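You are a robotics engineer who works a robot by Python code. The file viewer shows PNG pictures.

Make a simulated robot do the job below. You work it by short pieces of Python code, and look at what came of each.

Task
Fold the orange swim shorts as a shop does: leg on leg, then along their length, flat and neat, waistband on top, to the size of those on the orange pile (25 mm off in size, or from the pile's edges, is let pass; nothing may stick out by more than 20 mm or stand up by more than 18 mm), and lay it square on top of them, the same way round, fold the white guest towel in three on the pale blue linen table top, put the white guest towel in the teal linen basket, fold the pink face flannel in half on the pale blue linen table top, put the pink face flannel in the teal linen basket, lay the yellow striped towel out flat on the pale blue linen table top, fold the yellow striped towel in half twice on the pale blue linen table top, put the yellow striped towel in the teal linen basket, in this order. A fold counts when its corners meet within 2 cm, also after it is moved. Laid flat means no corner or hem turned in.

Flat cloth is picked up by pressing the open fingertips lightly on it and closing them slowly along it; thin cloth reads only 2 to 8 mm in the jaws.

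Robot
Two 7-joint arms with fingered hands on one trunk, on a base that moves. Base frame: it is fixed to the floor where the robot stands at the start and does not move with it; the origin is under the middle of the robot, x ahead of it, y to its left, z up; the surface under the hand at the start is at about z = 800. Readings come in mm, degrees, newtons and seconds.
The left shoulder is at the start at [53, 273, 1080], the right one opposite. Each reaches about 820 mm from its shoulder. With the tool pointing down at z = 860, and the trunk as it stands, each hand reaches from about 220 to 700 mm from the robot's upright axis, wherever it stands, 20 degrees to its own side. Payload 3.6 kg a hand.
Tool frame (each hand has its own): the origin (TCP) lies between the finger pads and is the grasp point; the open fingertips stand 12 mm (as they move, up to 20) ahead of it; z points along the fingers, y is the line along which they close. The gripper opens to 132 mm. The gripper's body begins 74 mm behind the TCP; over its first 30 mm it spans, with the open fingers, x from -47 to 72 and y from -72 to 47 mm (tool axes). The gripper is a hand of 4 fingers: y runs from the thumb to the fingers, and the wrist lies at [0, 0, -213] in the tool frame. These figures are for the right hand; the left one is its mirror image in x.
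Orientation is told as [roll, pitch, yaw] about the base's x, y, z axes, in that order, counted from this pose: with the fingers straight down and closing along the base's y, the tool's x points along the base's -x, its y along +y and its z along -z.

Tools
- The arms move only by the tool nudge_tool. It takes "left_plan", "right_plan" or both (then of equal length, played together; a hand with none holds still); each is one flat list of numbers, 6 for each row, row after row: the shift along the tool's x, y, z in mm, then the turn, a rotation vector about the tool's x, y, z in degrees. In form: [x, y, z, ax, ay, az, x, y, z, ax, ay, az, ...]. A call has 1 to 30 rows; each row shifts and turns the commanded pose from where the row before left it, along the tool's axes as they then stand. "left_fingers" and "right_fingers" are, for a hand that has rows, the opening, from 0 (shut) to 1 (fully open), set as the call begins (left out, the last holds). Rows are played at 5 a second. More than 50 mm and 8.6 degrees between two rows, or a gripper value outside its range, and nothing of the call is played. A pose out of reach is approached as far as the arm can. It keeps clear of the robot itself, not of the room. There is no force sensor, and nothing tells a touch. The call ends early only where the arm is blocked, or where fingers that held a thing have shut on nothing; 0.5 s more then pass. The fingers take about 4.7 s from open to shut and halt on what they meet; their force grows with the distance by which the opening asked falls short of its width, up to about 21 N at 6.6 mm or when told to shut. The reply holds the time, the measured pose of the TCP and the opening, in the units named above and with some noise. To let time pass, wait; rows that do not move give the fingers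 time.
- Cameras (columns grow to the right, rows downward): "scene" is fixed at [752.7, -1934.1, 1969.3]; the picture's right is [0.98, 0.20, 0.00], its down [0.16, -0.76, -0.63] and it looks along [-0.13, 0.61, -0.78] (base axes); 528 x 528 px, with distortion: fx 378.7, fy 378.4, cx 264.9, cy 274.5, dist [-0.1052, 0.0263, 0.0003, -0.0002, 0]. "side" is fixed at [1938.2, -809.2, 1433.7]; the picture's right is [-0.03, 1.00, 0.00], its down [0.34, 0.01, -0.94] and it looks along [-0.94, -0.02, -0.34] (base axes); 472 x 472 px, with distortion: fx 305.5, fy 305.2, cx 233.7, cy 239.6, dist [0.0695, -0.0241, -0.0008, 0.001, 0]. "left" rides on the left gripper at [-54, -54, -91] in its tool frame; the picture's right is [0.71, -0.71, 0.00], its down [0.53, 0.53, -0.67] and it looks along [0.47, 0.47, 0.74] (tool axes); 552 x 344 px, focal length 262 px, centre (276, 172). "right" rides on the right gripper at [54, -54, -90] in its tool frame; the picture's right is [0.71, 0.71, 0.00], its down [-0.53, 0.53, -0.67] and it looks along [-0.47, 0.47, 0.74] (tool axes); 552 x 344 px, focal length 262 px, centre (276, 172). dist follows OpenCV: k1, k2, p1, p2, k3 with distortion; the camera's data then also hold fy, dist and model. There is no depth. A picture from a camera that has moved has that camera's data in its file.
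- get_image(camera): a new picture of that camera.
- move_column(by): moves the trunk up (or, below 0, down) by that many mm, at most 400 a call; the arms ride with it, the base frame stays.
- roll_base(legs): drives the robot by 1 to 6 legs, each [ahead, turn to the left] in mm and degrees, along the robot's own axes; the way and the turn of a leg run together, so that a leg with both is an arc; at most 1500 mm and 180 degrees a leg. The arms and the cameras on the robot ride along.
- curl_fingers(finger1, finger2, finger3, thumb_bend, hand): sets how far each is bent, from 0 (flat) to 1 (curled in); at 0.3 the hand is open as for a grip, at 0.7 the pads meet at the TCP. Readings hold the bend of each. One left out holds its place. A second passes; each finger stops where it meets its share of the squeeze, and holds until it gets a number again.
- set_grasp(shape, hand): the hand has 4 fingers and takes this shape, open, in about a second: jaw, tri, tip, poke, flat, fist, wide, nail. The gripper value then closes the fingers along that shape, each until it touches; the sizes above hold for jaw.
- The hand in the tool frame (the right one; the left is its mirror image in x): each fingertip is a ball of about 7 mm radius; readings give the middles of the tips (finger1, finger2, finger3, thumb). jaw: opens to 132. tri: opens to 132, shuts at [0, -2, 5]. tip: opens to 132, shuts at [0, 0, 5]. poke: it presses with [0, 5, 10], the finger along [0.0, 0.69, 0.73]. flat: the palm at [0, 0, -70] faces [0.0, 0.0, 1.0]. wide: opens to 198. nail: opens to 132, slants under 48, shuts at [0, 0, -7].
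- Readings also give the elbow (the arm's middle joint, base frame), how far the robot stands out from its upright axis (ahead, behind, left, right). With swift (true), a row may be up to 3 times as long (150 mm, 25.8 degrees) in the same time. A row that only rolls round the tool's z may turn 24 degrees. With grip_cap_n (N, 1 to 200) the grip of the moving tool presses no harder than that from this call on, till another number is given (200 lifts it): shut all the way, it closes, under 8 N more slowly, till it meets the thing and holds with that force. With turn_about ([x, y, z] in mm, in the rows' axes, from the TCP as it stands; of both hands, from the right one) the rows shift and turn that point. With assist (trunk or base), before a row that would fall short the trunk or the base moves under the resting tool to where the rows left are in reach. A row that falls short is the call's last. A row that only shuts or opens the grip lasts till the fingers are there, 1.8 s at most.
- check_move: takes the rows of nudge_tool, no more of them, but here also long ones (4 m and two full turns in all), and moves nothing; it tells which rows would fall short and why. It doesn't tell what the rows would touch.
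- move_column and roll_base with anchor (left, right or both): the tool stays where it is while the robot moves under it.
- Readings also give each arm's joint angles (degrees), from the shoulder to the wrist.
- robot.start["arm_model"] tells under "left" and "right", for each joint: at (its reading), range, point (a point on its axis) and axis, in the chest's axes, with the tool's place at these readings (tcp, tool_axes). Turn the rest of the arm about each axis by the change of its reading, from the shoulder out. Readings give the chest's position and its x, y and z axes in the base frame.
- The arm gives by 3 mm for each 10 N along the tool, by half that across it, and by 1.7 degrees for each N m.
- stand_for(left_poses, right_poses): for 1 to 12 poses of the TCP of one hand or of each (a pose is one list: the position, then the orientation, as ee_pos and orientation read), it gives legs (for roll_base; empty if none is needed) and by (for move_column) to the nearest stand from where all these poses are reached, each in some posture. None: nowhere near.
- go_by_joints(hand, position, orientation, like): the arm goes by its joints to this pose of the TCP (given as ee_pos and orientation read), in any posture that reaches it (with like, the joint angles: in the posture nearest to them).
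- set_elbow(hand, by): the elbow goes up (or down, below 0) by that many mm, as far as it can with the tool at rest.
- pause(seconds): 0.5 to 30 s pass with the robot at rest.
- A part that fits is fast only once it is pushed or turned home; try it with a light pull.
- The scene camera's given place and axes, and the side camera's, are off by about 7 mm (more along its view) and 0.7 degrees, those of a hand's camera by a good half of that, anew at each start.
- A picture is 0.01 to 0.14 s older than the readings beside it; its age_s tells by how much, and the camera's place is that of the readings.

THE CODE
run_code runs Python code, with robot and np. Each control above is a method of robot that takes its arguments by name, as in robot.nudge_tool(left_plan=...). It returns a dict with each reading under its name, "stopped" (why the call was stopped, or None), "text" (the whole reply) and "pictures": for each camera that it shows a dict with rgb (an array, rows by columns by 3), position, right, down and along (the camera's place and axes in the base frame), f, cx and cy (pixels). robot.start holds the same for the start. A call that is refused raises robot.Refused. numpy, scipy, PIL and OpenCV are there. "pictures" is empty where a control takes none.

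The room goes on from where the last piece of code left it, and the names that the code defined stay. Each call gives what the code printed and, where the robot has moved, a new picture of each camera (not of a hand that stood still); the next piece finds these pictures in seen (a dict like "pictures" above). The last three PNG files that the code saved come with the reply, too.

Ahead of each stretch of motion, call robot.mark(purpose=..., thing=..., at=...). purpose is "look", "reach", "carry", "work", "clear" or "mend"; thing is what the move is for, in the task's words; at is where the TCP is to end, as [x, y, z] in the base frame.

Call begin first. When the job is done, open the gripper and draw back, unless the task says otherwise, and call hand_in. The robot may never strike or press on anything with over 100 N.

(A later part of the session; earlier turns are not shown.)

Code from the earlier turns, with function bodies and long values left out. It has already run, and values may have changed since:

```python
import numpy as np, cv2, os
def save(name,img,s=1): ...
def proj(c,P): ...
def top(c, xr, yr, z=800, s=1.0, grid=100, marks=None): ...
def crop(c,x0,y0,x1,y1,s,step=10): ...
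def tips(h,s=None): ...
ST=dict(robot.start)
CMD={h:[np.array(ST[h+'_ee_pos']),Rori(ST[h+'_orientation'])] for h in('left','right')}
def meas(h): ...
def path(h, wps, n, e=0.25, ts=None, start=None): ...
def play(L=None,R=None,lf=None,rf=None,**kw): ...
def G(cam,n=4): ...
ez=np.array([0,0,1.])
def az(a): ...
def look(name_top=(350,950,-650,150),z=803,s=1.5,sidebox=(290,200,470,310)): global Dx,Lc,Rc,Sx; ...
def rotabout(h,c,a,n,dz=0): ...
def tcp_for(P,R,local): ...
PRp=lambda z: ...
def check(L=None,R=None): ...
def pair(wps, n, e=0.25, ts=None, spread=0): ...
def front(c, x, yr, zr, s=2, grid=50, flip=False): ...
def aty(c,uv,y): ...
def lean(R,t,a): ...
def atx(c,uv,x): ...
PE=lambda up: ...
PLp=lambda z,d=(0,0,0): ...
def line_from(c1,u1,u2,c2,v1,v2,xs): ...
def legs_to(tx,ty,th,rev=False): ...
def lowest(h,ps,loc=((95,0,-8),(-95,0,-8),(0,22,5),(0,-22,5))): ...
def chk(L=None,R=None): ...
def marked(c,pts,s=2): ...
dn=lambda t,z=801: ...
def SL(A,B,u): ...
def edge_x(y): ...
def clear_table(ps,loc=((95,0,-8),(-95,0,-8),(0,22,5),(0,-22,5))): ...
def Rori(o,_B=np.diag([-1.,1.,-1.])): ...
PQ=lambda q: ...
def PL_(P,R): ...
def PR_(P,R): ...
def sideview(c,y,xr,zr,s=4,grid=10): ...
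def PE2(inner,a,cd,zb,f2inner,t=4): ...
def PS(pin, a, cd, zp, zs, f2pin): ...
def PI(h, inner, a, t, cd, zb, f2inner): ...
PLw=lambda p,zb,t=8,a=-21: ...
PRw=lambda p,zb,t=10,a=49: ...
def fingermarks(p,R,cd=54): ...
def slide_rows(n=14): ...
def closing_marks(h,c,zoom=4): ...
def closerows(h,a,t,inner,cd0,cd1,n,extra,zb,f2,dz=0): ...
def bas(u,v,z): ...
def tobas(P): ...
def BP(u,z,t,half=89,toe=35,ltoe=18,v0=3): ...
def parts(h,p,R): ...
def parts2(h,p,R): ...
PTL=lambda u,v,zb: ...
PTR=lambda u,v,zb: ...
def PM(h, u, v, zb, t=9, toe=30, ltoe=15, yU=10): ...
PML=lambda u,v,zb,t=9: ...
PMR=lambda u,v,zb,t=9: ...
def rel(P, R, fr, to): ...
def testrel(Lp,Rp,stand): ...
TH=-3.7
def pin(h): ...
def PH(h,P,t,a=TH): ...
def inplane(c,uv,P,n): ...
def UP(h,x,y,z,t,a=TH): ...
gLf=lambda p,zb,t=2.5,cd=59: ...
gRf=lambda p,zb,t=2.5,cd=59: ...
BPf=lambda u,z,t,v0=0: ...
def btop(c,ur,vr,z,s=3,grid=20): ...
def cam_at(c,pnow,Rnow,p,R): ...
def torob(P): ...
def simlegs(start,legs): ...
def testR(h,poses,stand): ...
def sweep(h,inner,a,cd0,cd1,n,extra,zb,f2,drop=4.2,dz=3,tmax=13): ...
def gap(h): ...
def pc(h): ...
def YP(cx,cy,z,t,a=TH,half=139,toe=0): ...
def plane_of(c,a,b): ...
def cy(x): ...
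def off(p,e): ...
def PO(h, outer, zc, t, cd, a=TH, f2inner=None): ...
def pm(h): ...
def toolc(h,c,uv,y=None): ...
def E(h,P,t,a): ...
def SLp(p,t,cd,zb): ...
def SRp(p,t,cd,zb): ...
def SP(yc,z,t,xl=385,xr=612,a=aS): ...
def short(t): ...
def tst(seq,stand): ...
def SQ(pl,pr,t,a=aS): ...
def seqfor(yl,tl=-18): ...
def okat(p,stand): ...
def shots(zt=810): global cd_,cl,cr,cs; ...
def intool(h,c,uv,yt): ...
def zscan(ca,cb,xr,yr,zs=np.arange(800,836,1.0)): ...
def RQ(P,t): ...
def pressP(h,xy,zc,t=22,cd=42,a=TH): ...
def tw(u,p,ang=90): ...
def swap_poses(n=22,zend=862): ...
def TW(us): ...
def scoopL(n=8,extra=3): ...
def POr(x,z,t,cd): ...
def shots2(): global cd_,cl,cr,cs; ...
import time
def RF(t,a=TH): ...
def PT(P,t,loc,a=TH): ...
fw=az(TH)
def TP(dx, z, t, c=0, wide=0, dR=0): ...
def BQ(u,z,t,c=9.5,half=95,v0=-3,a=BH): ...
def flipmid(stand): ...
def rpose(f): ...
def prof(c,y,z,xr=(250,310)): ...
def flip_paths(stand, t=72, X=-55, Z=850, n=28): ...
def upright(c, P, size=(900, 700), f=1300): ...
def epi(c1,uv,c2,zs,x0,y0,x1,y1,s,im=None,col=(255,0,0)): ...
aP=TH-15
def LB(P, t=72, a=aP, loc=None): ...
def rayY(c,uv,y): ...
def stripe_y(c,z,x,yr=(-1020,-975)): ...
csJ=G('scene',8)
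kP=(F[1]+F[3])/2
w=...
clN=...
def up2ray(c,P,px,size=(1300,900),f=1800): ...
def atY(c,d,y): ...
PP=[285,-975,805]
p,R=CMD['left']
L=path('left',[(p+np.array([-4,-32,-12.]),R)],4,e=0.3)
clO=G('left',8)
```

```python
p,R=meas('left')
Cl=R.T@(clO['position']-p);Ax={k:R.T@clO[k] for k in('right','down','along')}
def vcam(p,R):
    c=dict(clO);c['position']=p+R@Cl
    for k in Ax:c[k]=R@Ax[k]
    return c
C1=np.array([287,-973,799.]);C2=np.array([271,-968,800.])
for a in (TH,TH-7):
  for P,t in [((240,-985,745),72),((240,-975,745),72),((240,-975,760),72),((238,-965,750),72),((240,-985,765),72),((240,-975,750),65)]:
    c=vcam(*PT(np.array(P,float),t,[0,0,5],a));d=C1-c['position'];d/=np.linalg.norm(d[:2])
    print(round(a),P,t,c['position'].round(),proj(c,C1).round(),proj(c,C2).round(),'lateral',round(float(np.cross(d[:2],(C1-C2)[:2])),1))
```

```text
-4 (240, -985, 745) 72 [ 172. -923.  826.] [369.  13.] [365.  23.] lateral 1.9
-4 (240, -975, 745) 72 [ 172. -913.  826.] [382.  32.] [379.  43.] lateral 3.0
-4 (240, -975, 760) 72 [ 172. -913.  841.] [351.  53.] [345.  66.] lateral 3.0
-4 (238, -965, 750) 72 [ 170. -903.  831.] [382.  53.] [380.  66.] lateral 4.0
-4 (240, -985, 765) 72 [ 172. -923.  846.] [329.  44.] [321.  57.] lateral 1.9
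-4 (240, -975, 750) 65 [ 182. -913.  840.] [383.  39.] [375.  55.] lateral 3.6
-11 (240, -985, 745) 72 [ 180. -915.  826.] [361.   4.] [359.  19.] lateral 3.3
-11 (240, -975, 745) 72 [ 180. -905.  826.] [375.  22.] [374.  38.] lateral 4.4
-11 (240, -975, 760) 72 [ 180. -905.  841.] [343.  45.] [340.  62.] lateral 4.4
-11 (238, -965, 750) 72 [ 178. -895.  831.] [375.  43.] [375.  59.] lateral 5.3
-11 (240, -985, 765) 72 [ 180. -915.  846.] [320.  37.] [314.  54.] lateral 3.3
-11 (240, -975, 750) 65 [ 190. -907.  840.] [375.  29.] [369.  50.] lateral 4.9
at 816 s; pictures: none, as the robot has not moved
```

```python
def tri_up(pxs):
    A=np.zeros((3,3));b=np.zeros(3)
    for c,px in pxs:
        d=up2ray(c,PP,px);d/=np.linalg.norm(d);M=np.eye(3)-np.outer(d,d);A+=M;b+=M@c['position']
    return np.linalg.solve(A,b).round(1)
print('L4 dip',tri_up([(clN,(1020,255)),(clO,(1140,248))]))
print('L3 stripe',tri_up([(clN,(1040,403)),(clO,(1145,415))]))
def atX(c,d,x):return (c['position']+d*(x-c['position'][0])/d[0]).round(1)
for px in [(691,225),(780,200),(870,180),(940,205),(1020,255),(1100,195)]:print('L4',px,atX(clN,up2ray(clN,PP,px),276))
for px in [(713,470),(800,458),(900,443),(1040,428)]:print('L3',px,atX(clN,up2ray(clN,PP,px),270))
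save('a.png',np.vstack([upright(clN,[275,-1060,805],(1500,500),2200),upright(clO,[275,-1060,805],(1500,500),2200)]))
csO=G('scene',10)
save('b.png',np.hstack([top(csJ,(240,500),(-1300,-930),822,2.4,20),top(csO,(240,500),(-1300,-930),822,2.4,20)]))
```

```text
L4 dip [  275.3 -1015.1   820.4]
L3 stripe [  268.3 -1006.7   807.6]
L4 (691, 225) [ 276.  -969.2  822.3]
L4 (780, 200) [ 276.  -979.8  824.5]
L4 (870, 180) [ 276.  -992.   826.4]
L4 (940, 205) [  276.  -1002.7   824.7]
L4 (1020, 255) [  276.  -1016.5   820.6]
L4 (1100, 195) [  276.  -1031.9   826.5]
L3 (713, 470) [ 270.  -964.4  805.4]
L3 (800, 458) [ 270.  -974.5  805.4]
L3 (900, 443) [ 270.  -987.7  805.6]
L3 (1040, 428) [  270.  -1010.    805.3]
at 816 s; pictures: a.png, b.png
```

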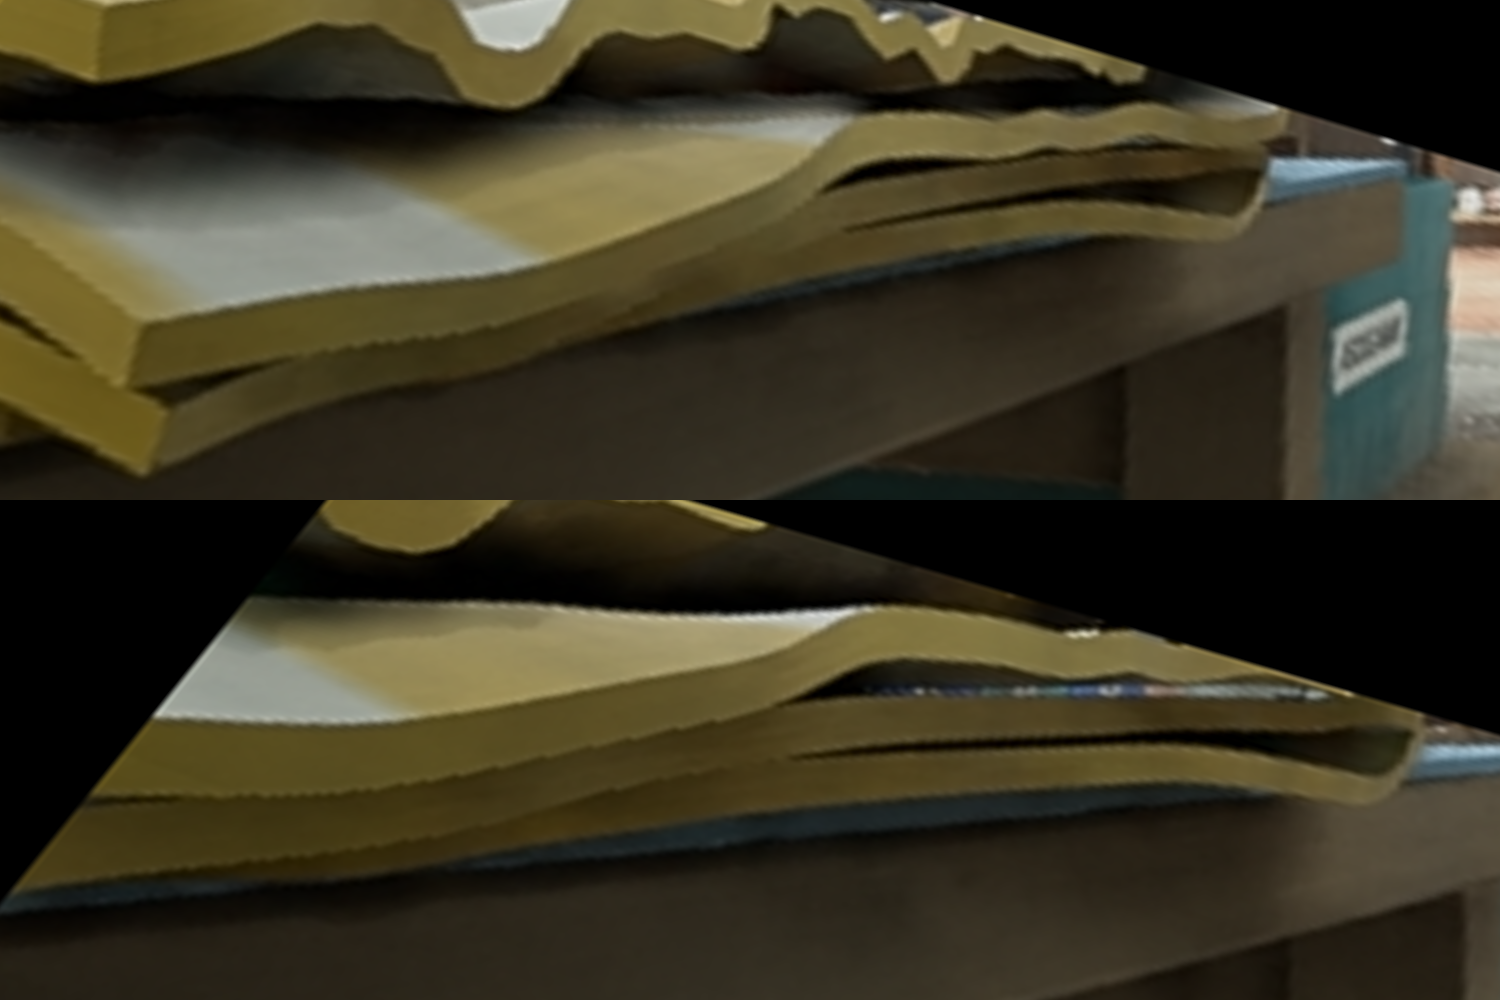

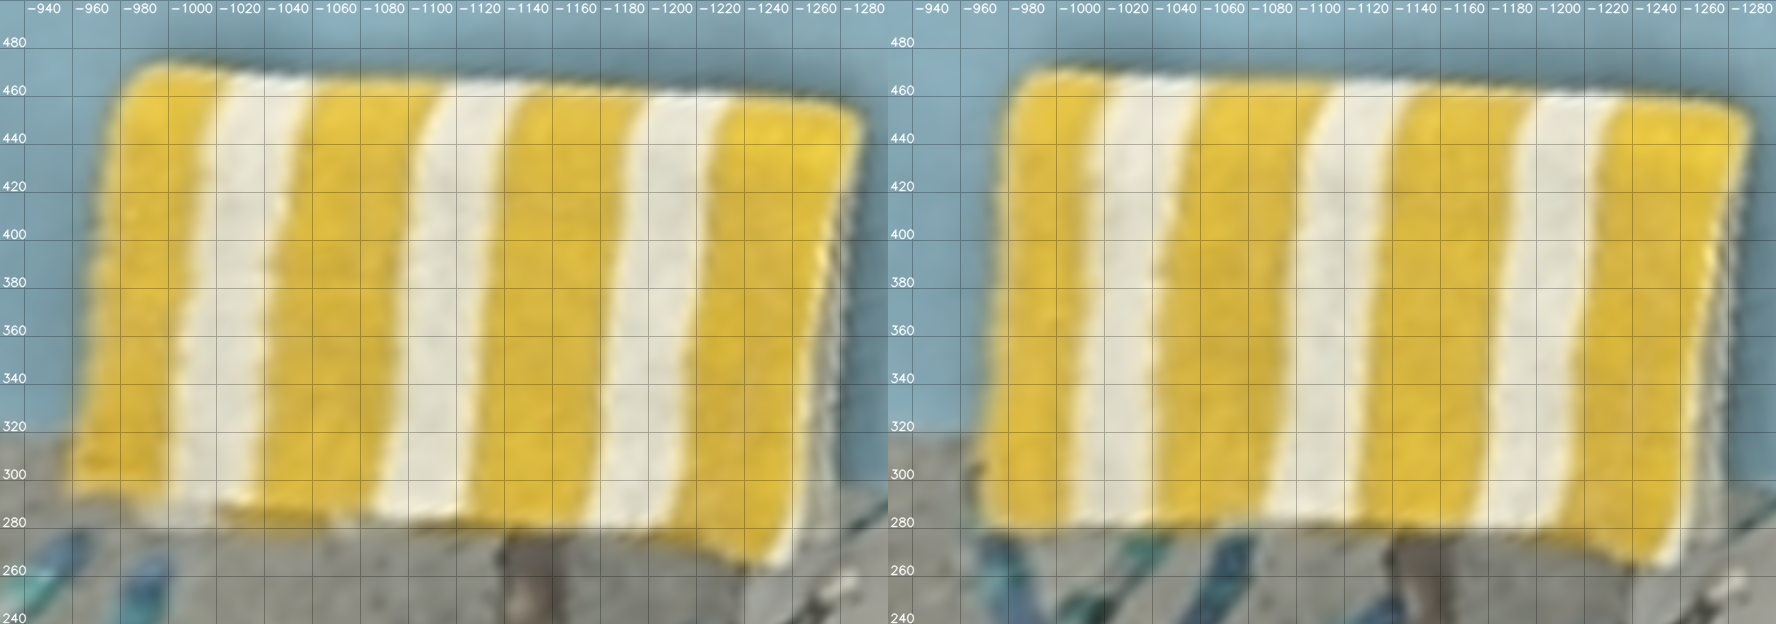

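```python
locB=np.array(ST['left_fingertips'][1]);print(locB)
w=[PT(np.array([229,-984,765.]),67,locB,aP),PT(np.array([236,-990,806.]),62,locB,aP),PT(np.array([256,-990,815.]),60,locB,aP),PT(np.array([285,-990,816.5]),60,locB,aP)]
L=path('left',w,15,ts=[4,7.5,10,15],e=0.2)
robot.mark(purpose='mend',thing='yellow striped towel',at=[float(v) for v in L[-1][0]])
if check(L):
    play(L)
    print(tips('left',ST).round(1),ST['left_bend'])
    clP=G('left',6)
    save('a.png',cv2.resize(clP['rgb'],None,fx=3,fy=3,interpolation=cv2.INTER_CUBIC))
    save('b.png',top(clP,(250,350),(-1060,-950),826,7,10))
```

```text
[-0.3 22.7  4.7]
left n 15 max step 17.2 1.6
every row is in reach
[[  315.7  -896.2   842.6]
 [  286.6  -988.2   815.3]
 [  254.2 -1079.7   842.6]
 [  309.   -995.8   854.4]] [0.05, 0.6, 0.05, 0.6]
at 819 s; pictures: scene, left, side, a.png, b.png
```

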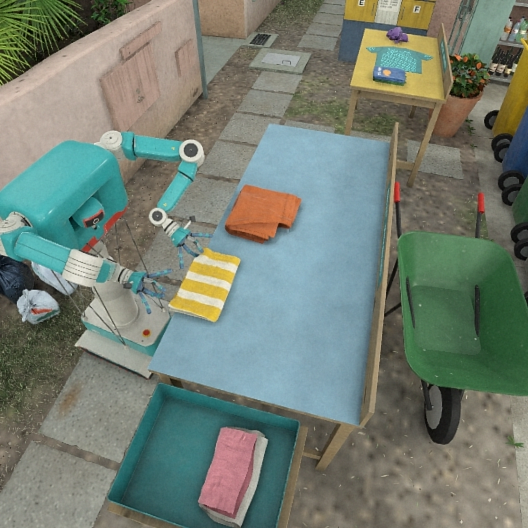

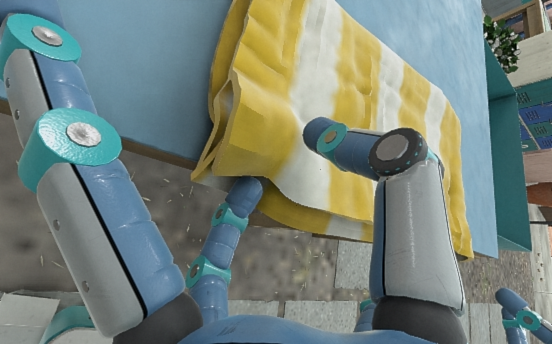

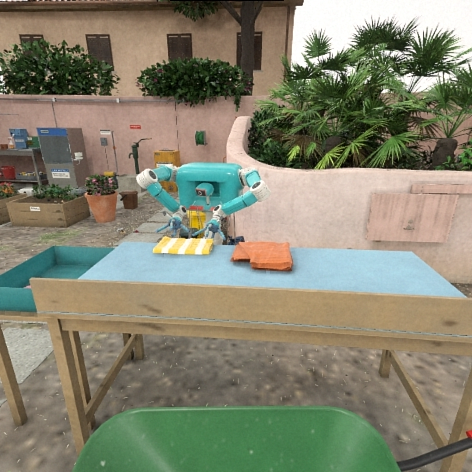

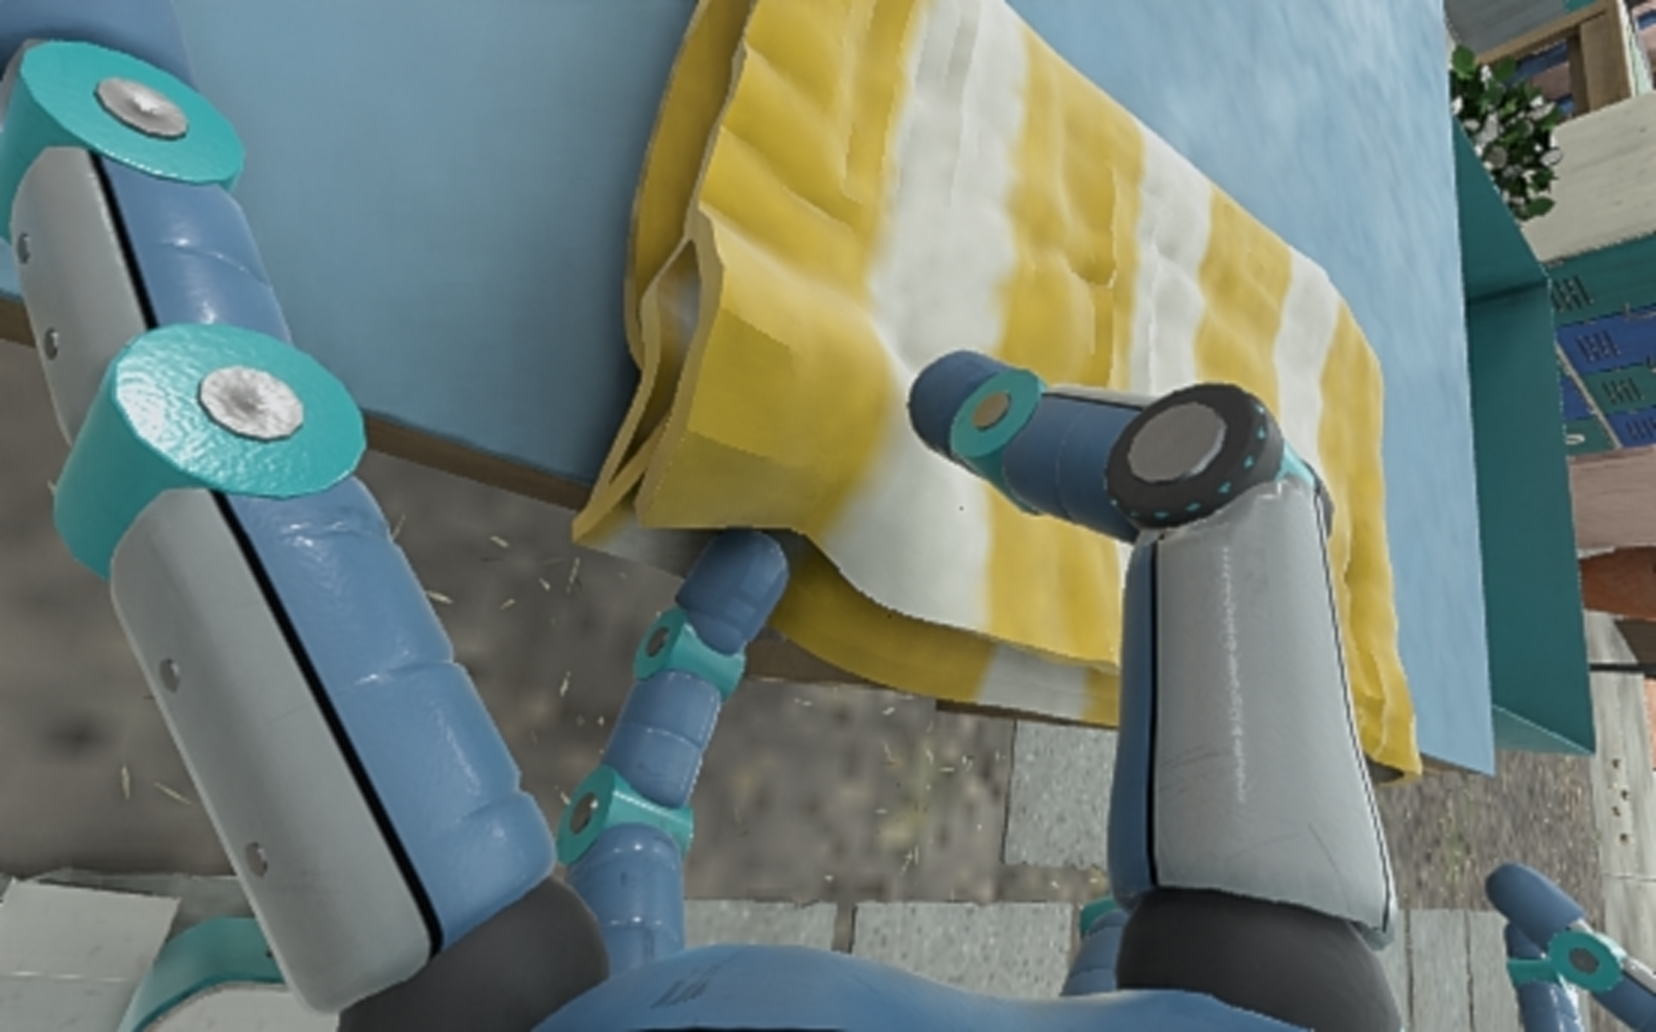

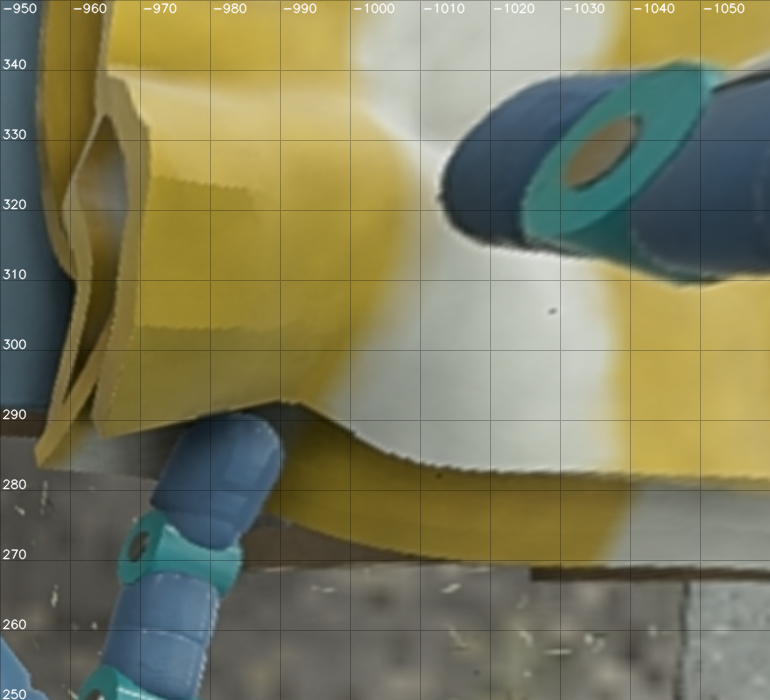

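```python
w=[PT(np.array([283,-990,827.]),60,locB,aP),PT(np.array([285,-990,846.]),60,locB,aP)]
L=path('left',w,8)
play(L)
print(tips('left',ST).round(1),ST['left_bend'])
time.sleep(0.4)
clQ=G('left',6);cdQ=G('side',8);csQ=G('scene',8)
save('a.png',cv2.resize(clQ['rgb'],None,fx=3,fy=3,interpolation=cv2.INTER_CUBIC))
save('b.png',np.hstack([crop(csQ,190,235,230,270,20,5),crop(cdQ,190,222,230,257,20,5)]))
```

```text
[[  316.   -895.8   871.8]
 [  286.9  -987.8   844.5]
 [  254.5 -1079.3   871.8]
 [  309.3  -995.4   883.6]] [0.05, 0.6, 0.05, 0.6]
at 821 s; pictures: scene, left, side, a.png, b.png
```

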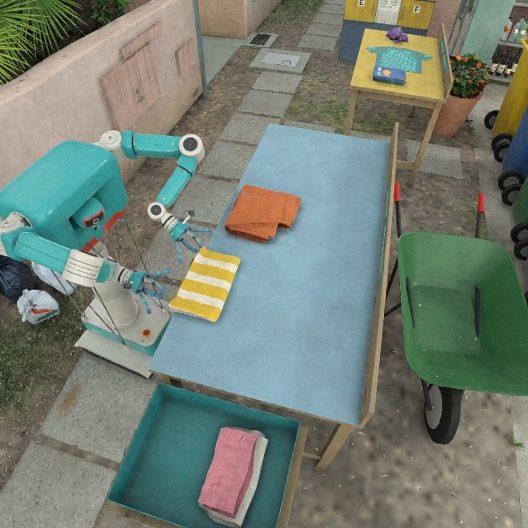

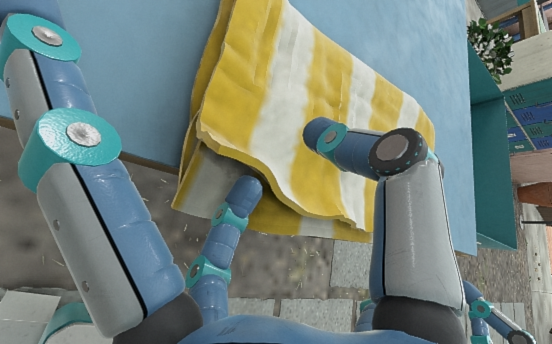

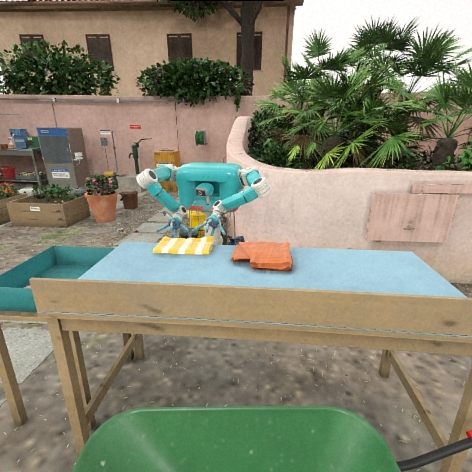

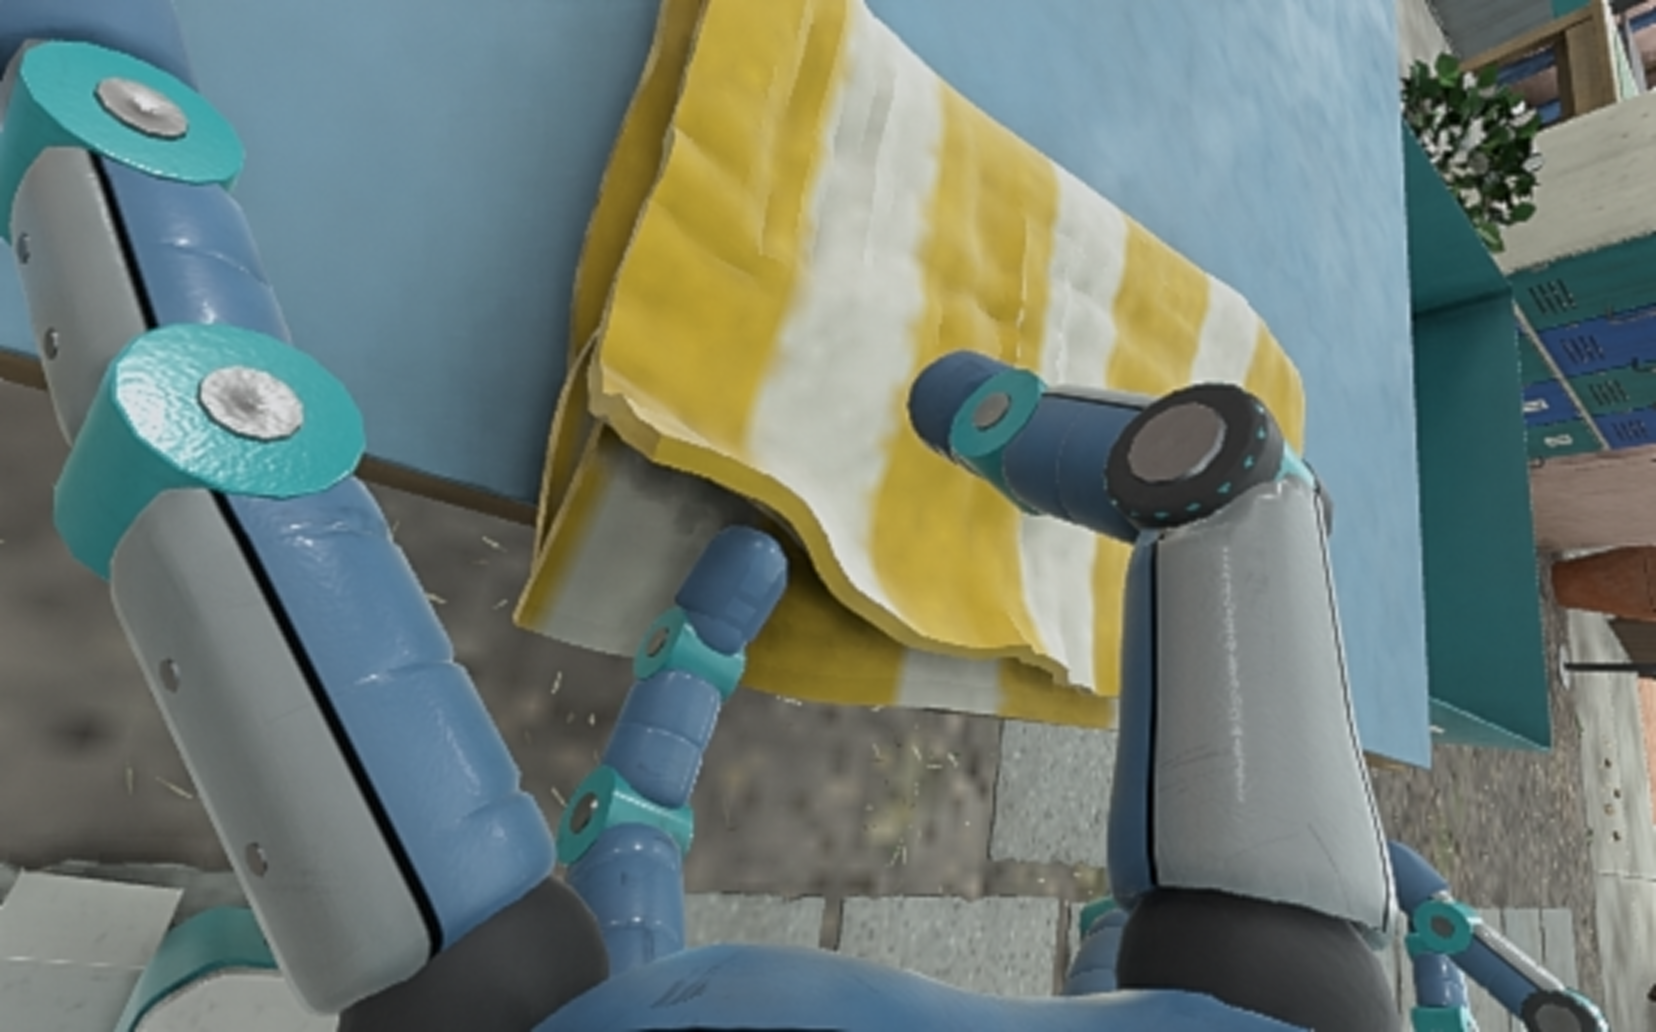

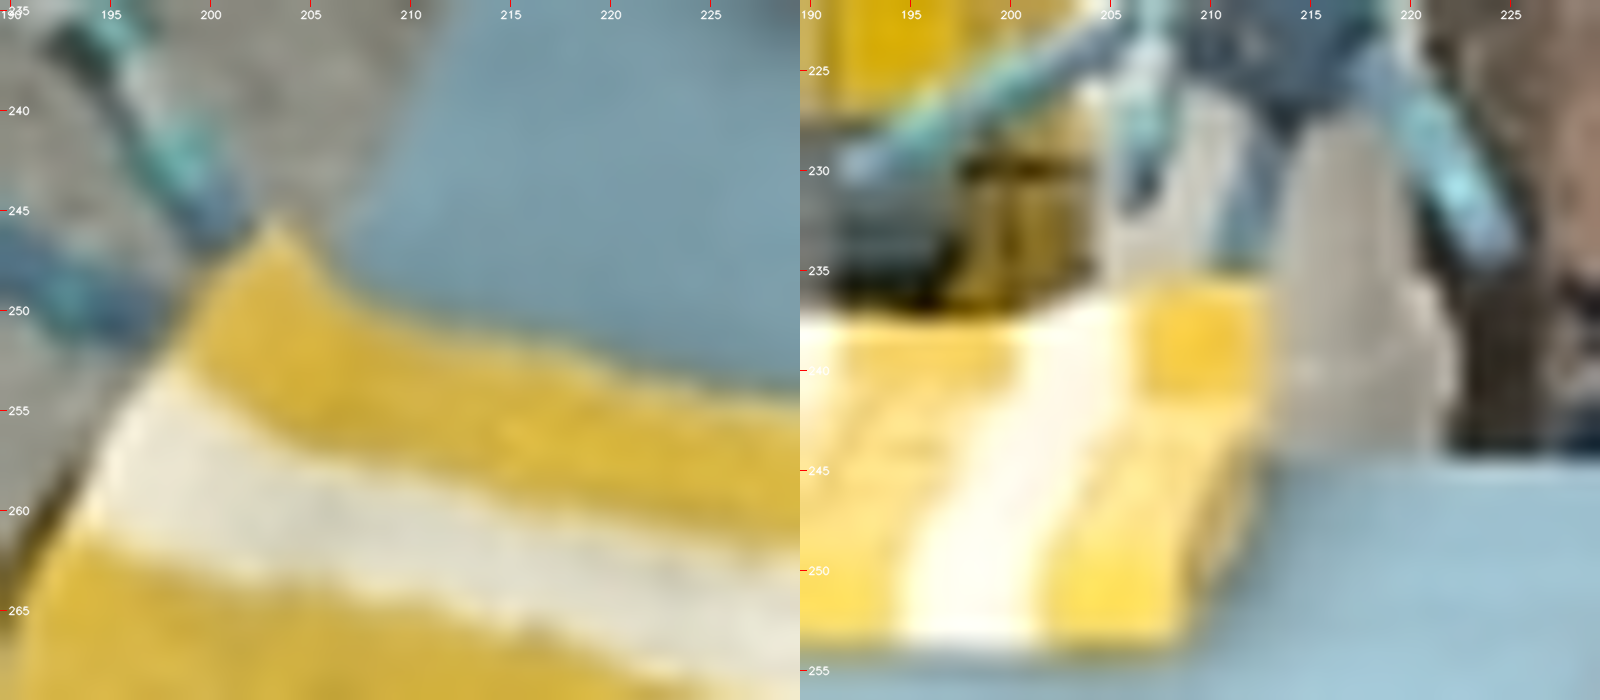

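```python
w=[PT(np.array([272,-990,838.]),56,locB,aP),PT(np.array([258,-990,834.]),51,locB,aP),PT(np.array([254,-991,850.]),46,locB,aP)]
L=path('left',w,10)
aR=TH+25
locR=np.array(ST['right_fingertips'][1]);print(locR)
R_=path('right',[PT(np.array([268,-1198,858.]),46,locR,aR)],10)
if check(L,R_):
    play(L,R_)
    print(tips('left',ST).round(1),tips('right',ST).round(1))
    time.sleep(0.4)
    clR=G('left',6);crR=G('right',6);csR=G('scene',8)
    save('a.png',np.hstack([cv2.resize(c['rgb'],None,fx=1.8,fy=1.8,interpolation=cv2.INTER_CUBIC) for c in (clR,crR)]))
    save('b.png',np.hstack([top(clR,(245,345),(-1070,-950),822,6,10),top(crR,(245,345),(-1280,-1160),822,6,10)]))
    save('c.png',np.hstack([top(csO,(240,500),(-1300,-930),822,2.4,20),top(csR,(240,500),(-1300,-930),822,2.4,20)]))
```

```text
[ 0.  19.6  5.4]
left n 10 max step 5.8 1.6
right n 10 max step 7.5 4.2
every row is in reach
[[  291.1  -899.6   875.8]
 [  256.   -989.6   849. ]
 [  230.  -1083.2   876. ]
 [  286.7  -999.8   881.3]] [[  308.5 -1280.6   879.1]
 [  270.3 -1196.9   857. ]
 [  237.7 -1104.9   881.6]
 [  295.5 -1187.4   886.2]]
at 824 s; pictures: scene, right, left, side, a.png, b.png, c.png
```

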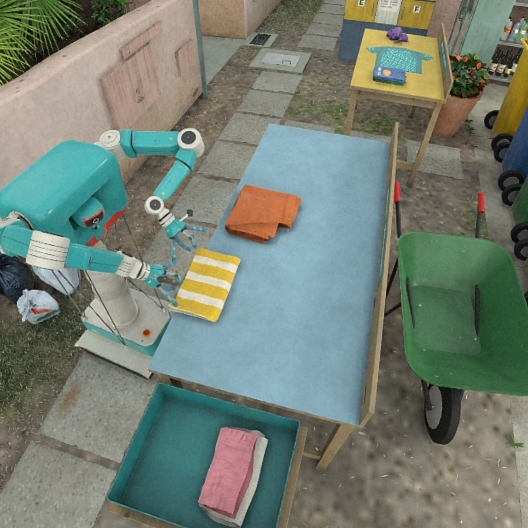

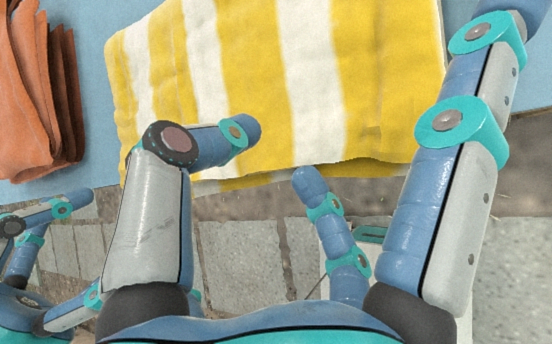

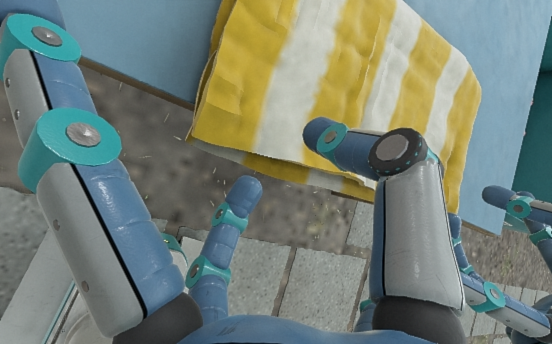

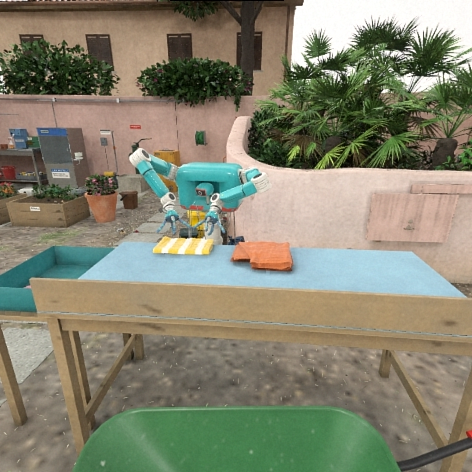

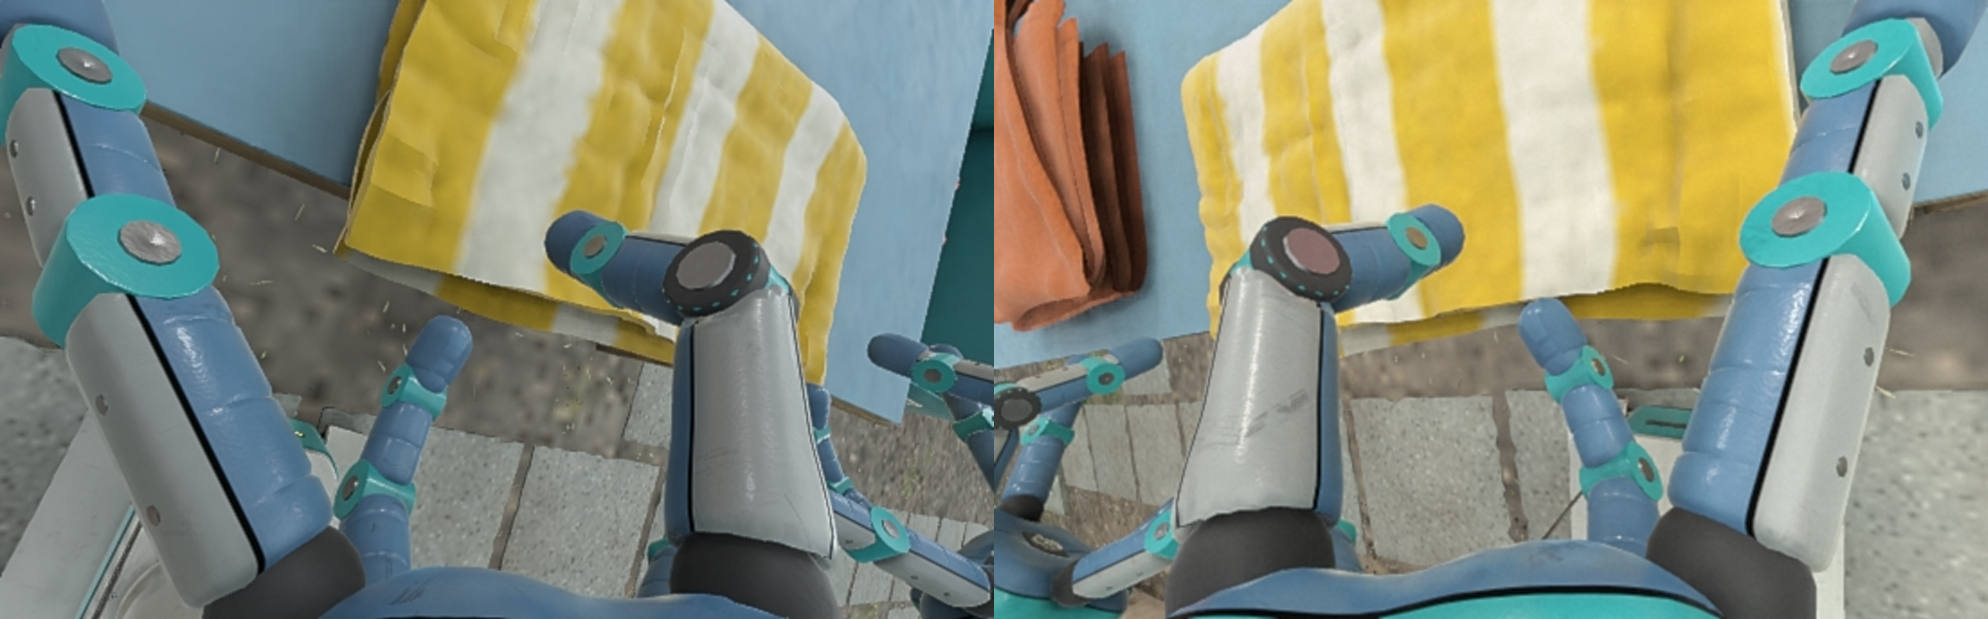

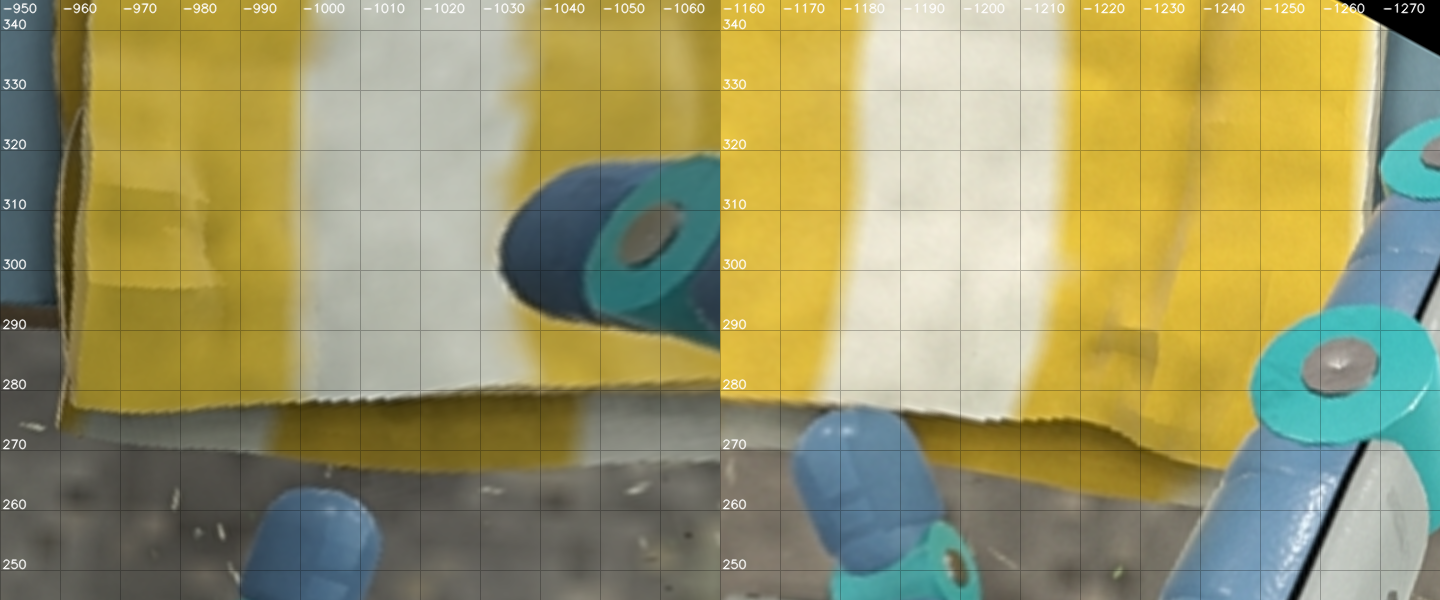

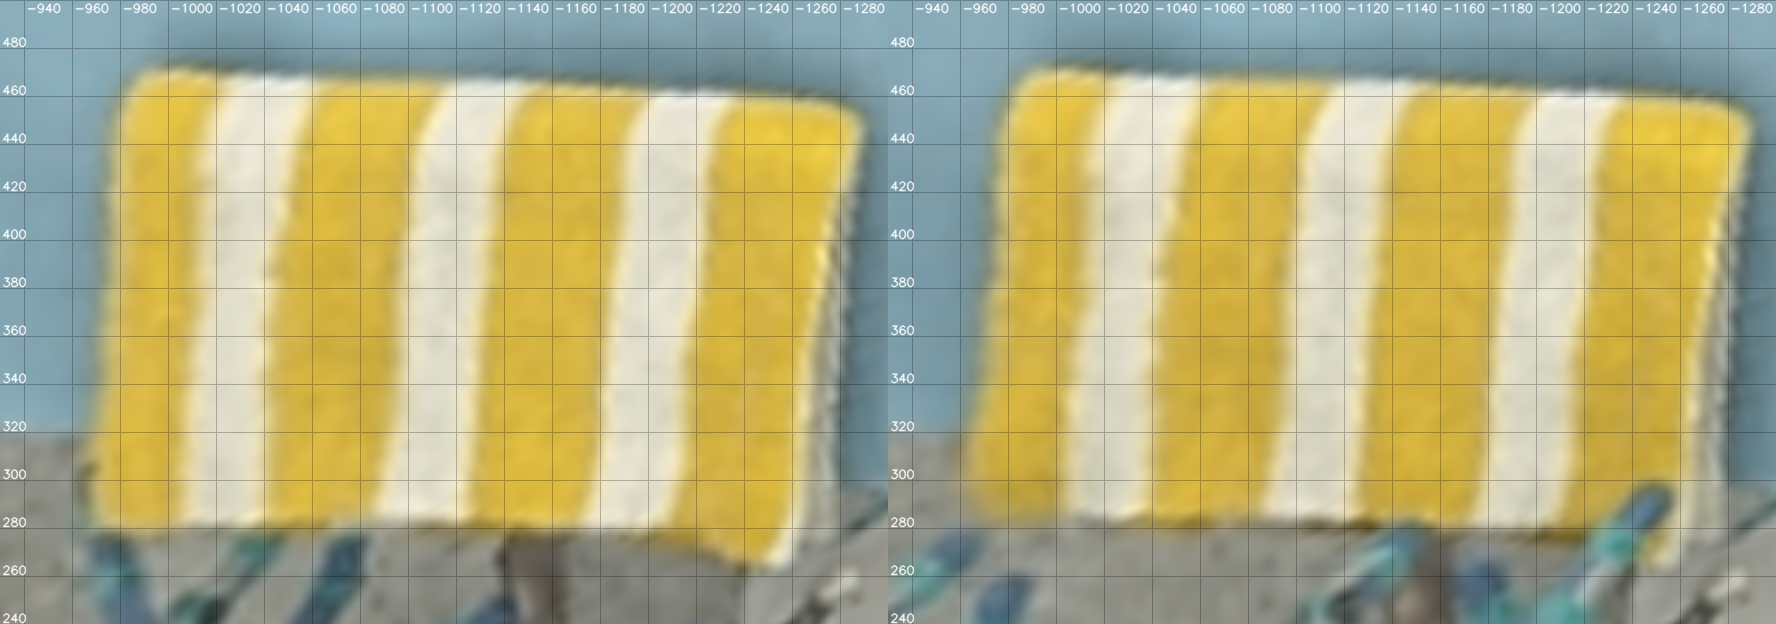

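```python
def two(pl,pr,tl=46,tr=46):return PT(np.array(pl,float),tl,locB,aP),PT(np.array(pr,float),tr,locR,aR)
seq=[two((300,-995,848),(295,-1205,850)),two((312,-996,840),(302,-1206,840)),two((312,-996,827),(302,-1206,827))]
robot.mark(purpose='reach',thing='yellow striped towel',at=[float(v) for v in seq[-1][0][0]])
L=path('left',[s[0] for s in seq],10,ts=[4.5,6.5,10]);R_=path('right',[s[1] for s in seq],10,ts=[4.5,6.5,10])
if check(L,R_):
    play(L,R_)
    print(tips('left',ST).round(1),ST['left_bend'],tips('right',ST).round(1),ST['right_bend'])
    clS=G('left',4)
    s=two((297,-995,827),(286,-1205,827))
    robot.mark(purpose='work',thing='yellow striped towel',at=[float(v) for v in s[0][0]])
    play(path('left',[s[0]],7),path('right',[s[1]],7))
    print(tips('left',ST).round(1),ST['left_bend'],tips('right',ST).round(1),ST['right_bend'])
    clT=G('left',6);crT=G('right',6);csT=G('scene',8)
    save('a.png',np.hstack([cv2.resize(c['rgb'],None,fx=1.8,fy=1.8,interpolation=cv2.INTER_CUBIC) for c in (clT,crT)]))
    save('b.png',np.hstack([top(clS,(235,345),(-1050,-950),815,6,10),top(clT,(235,345),(-1050,-950),815,6,10),top(crT,(235,345),(-1280,-1180),815,6,10)]))
    save('c.png',np.hstack([top(csR,(230,500),(-1300,-930),822,2.4,20),top(csT,(230,500),(-1300,-930),822,2.4,20)]))
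```

```text
left n 10 max step 12.2 0.0
right n 10 max step 7.8 0.0
every row is in reach
[[  349.2  -904.5   853.1]
 [  313.9  -994.4   826.1]
 [  287.8 -1088.    852.9]
 [  344.6 -1004.8   858.4]] [0.05, 0.6, 0.05, 0.6] [[  341.8 -1289.4   848.3]
 [  304.2 -1205.2   826.7]
 [  271.3 -1113.6   851.2]
 [  329.  -1196.1   855.5]] [0.09, 0.62, 0.04, 0.62]
[[  334.7  -902.4   852.6]
 [  298.8  -992.    824.7]
 [  273.3 -1085.9   852.4]
 [  330.1 -1002.7   857.9]] [0.05, 0.6, 0.05, 0.6] [[  326.4 -1287.9   847.6]
 [  288.  -1204.1   826.5]
 [  255.9 -1112.1   850.5]
 [  313.6 -1194.6   854.8]] [0.09, 0.62, 0.04, 0.62]
at 828 s; pictures: scene, right, left, side, a.png, b.png, c.png
```

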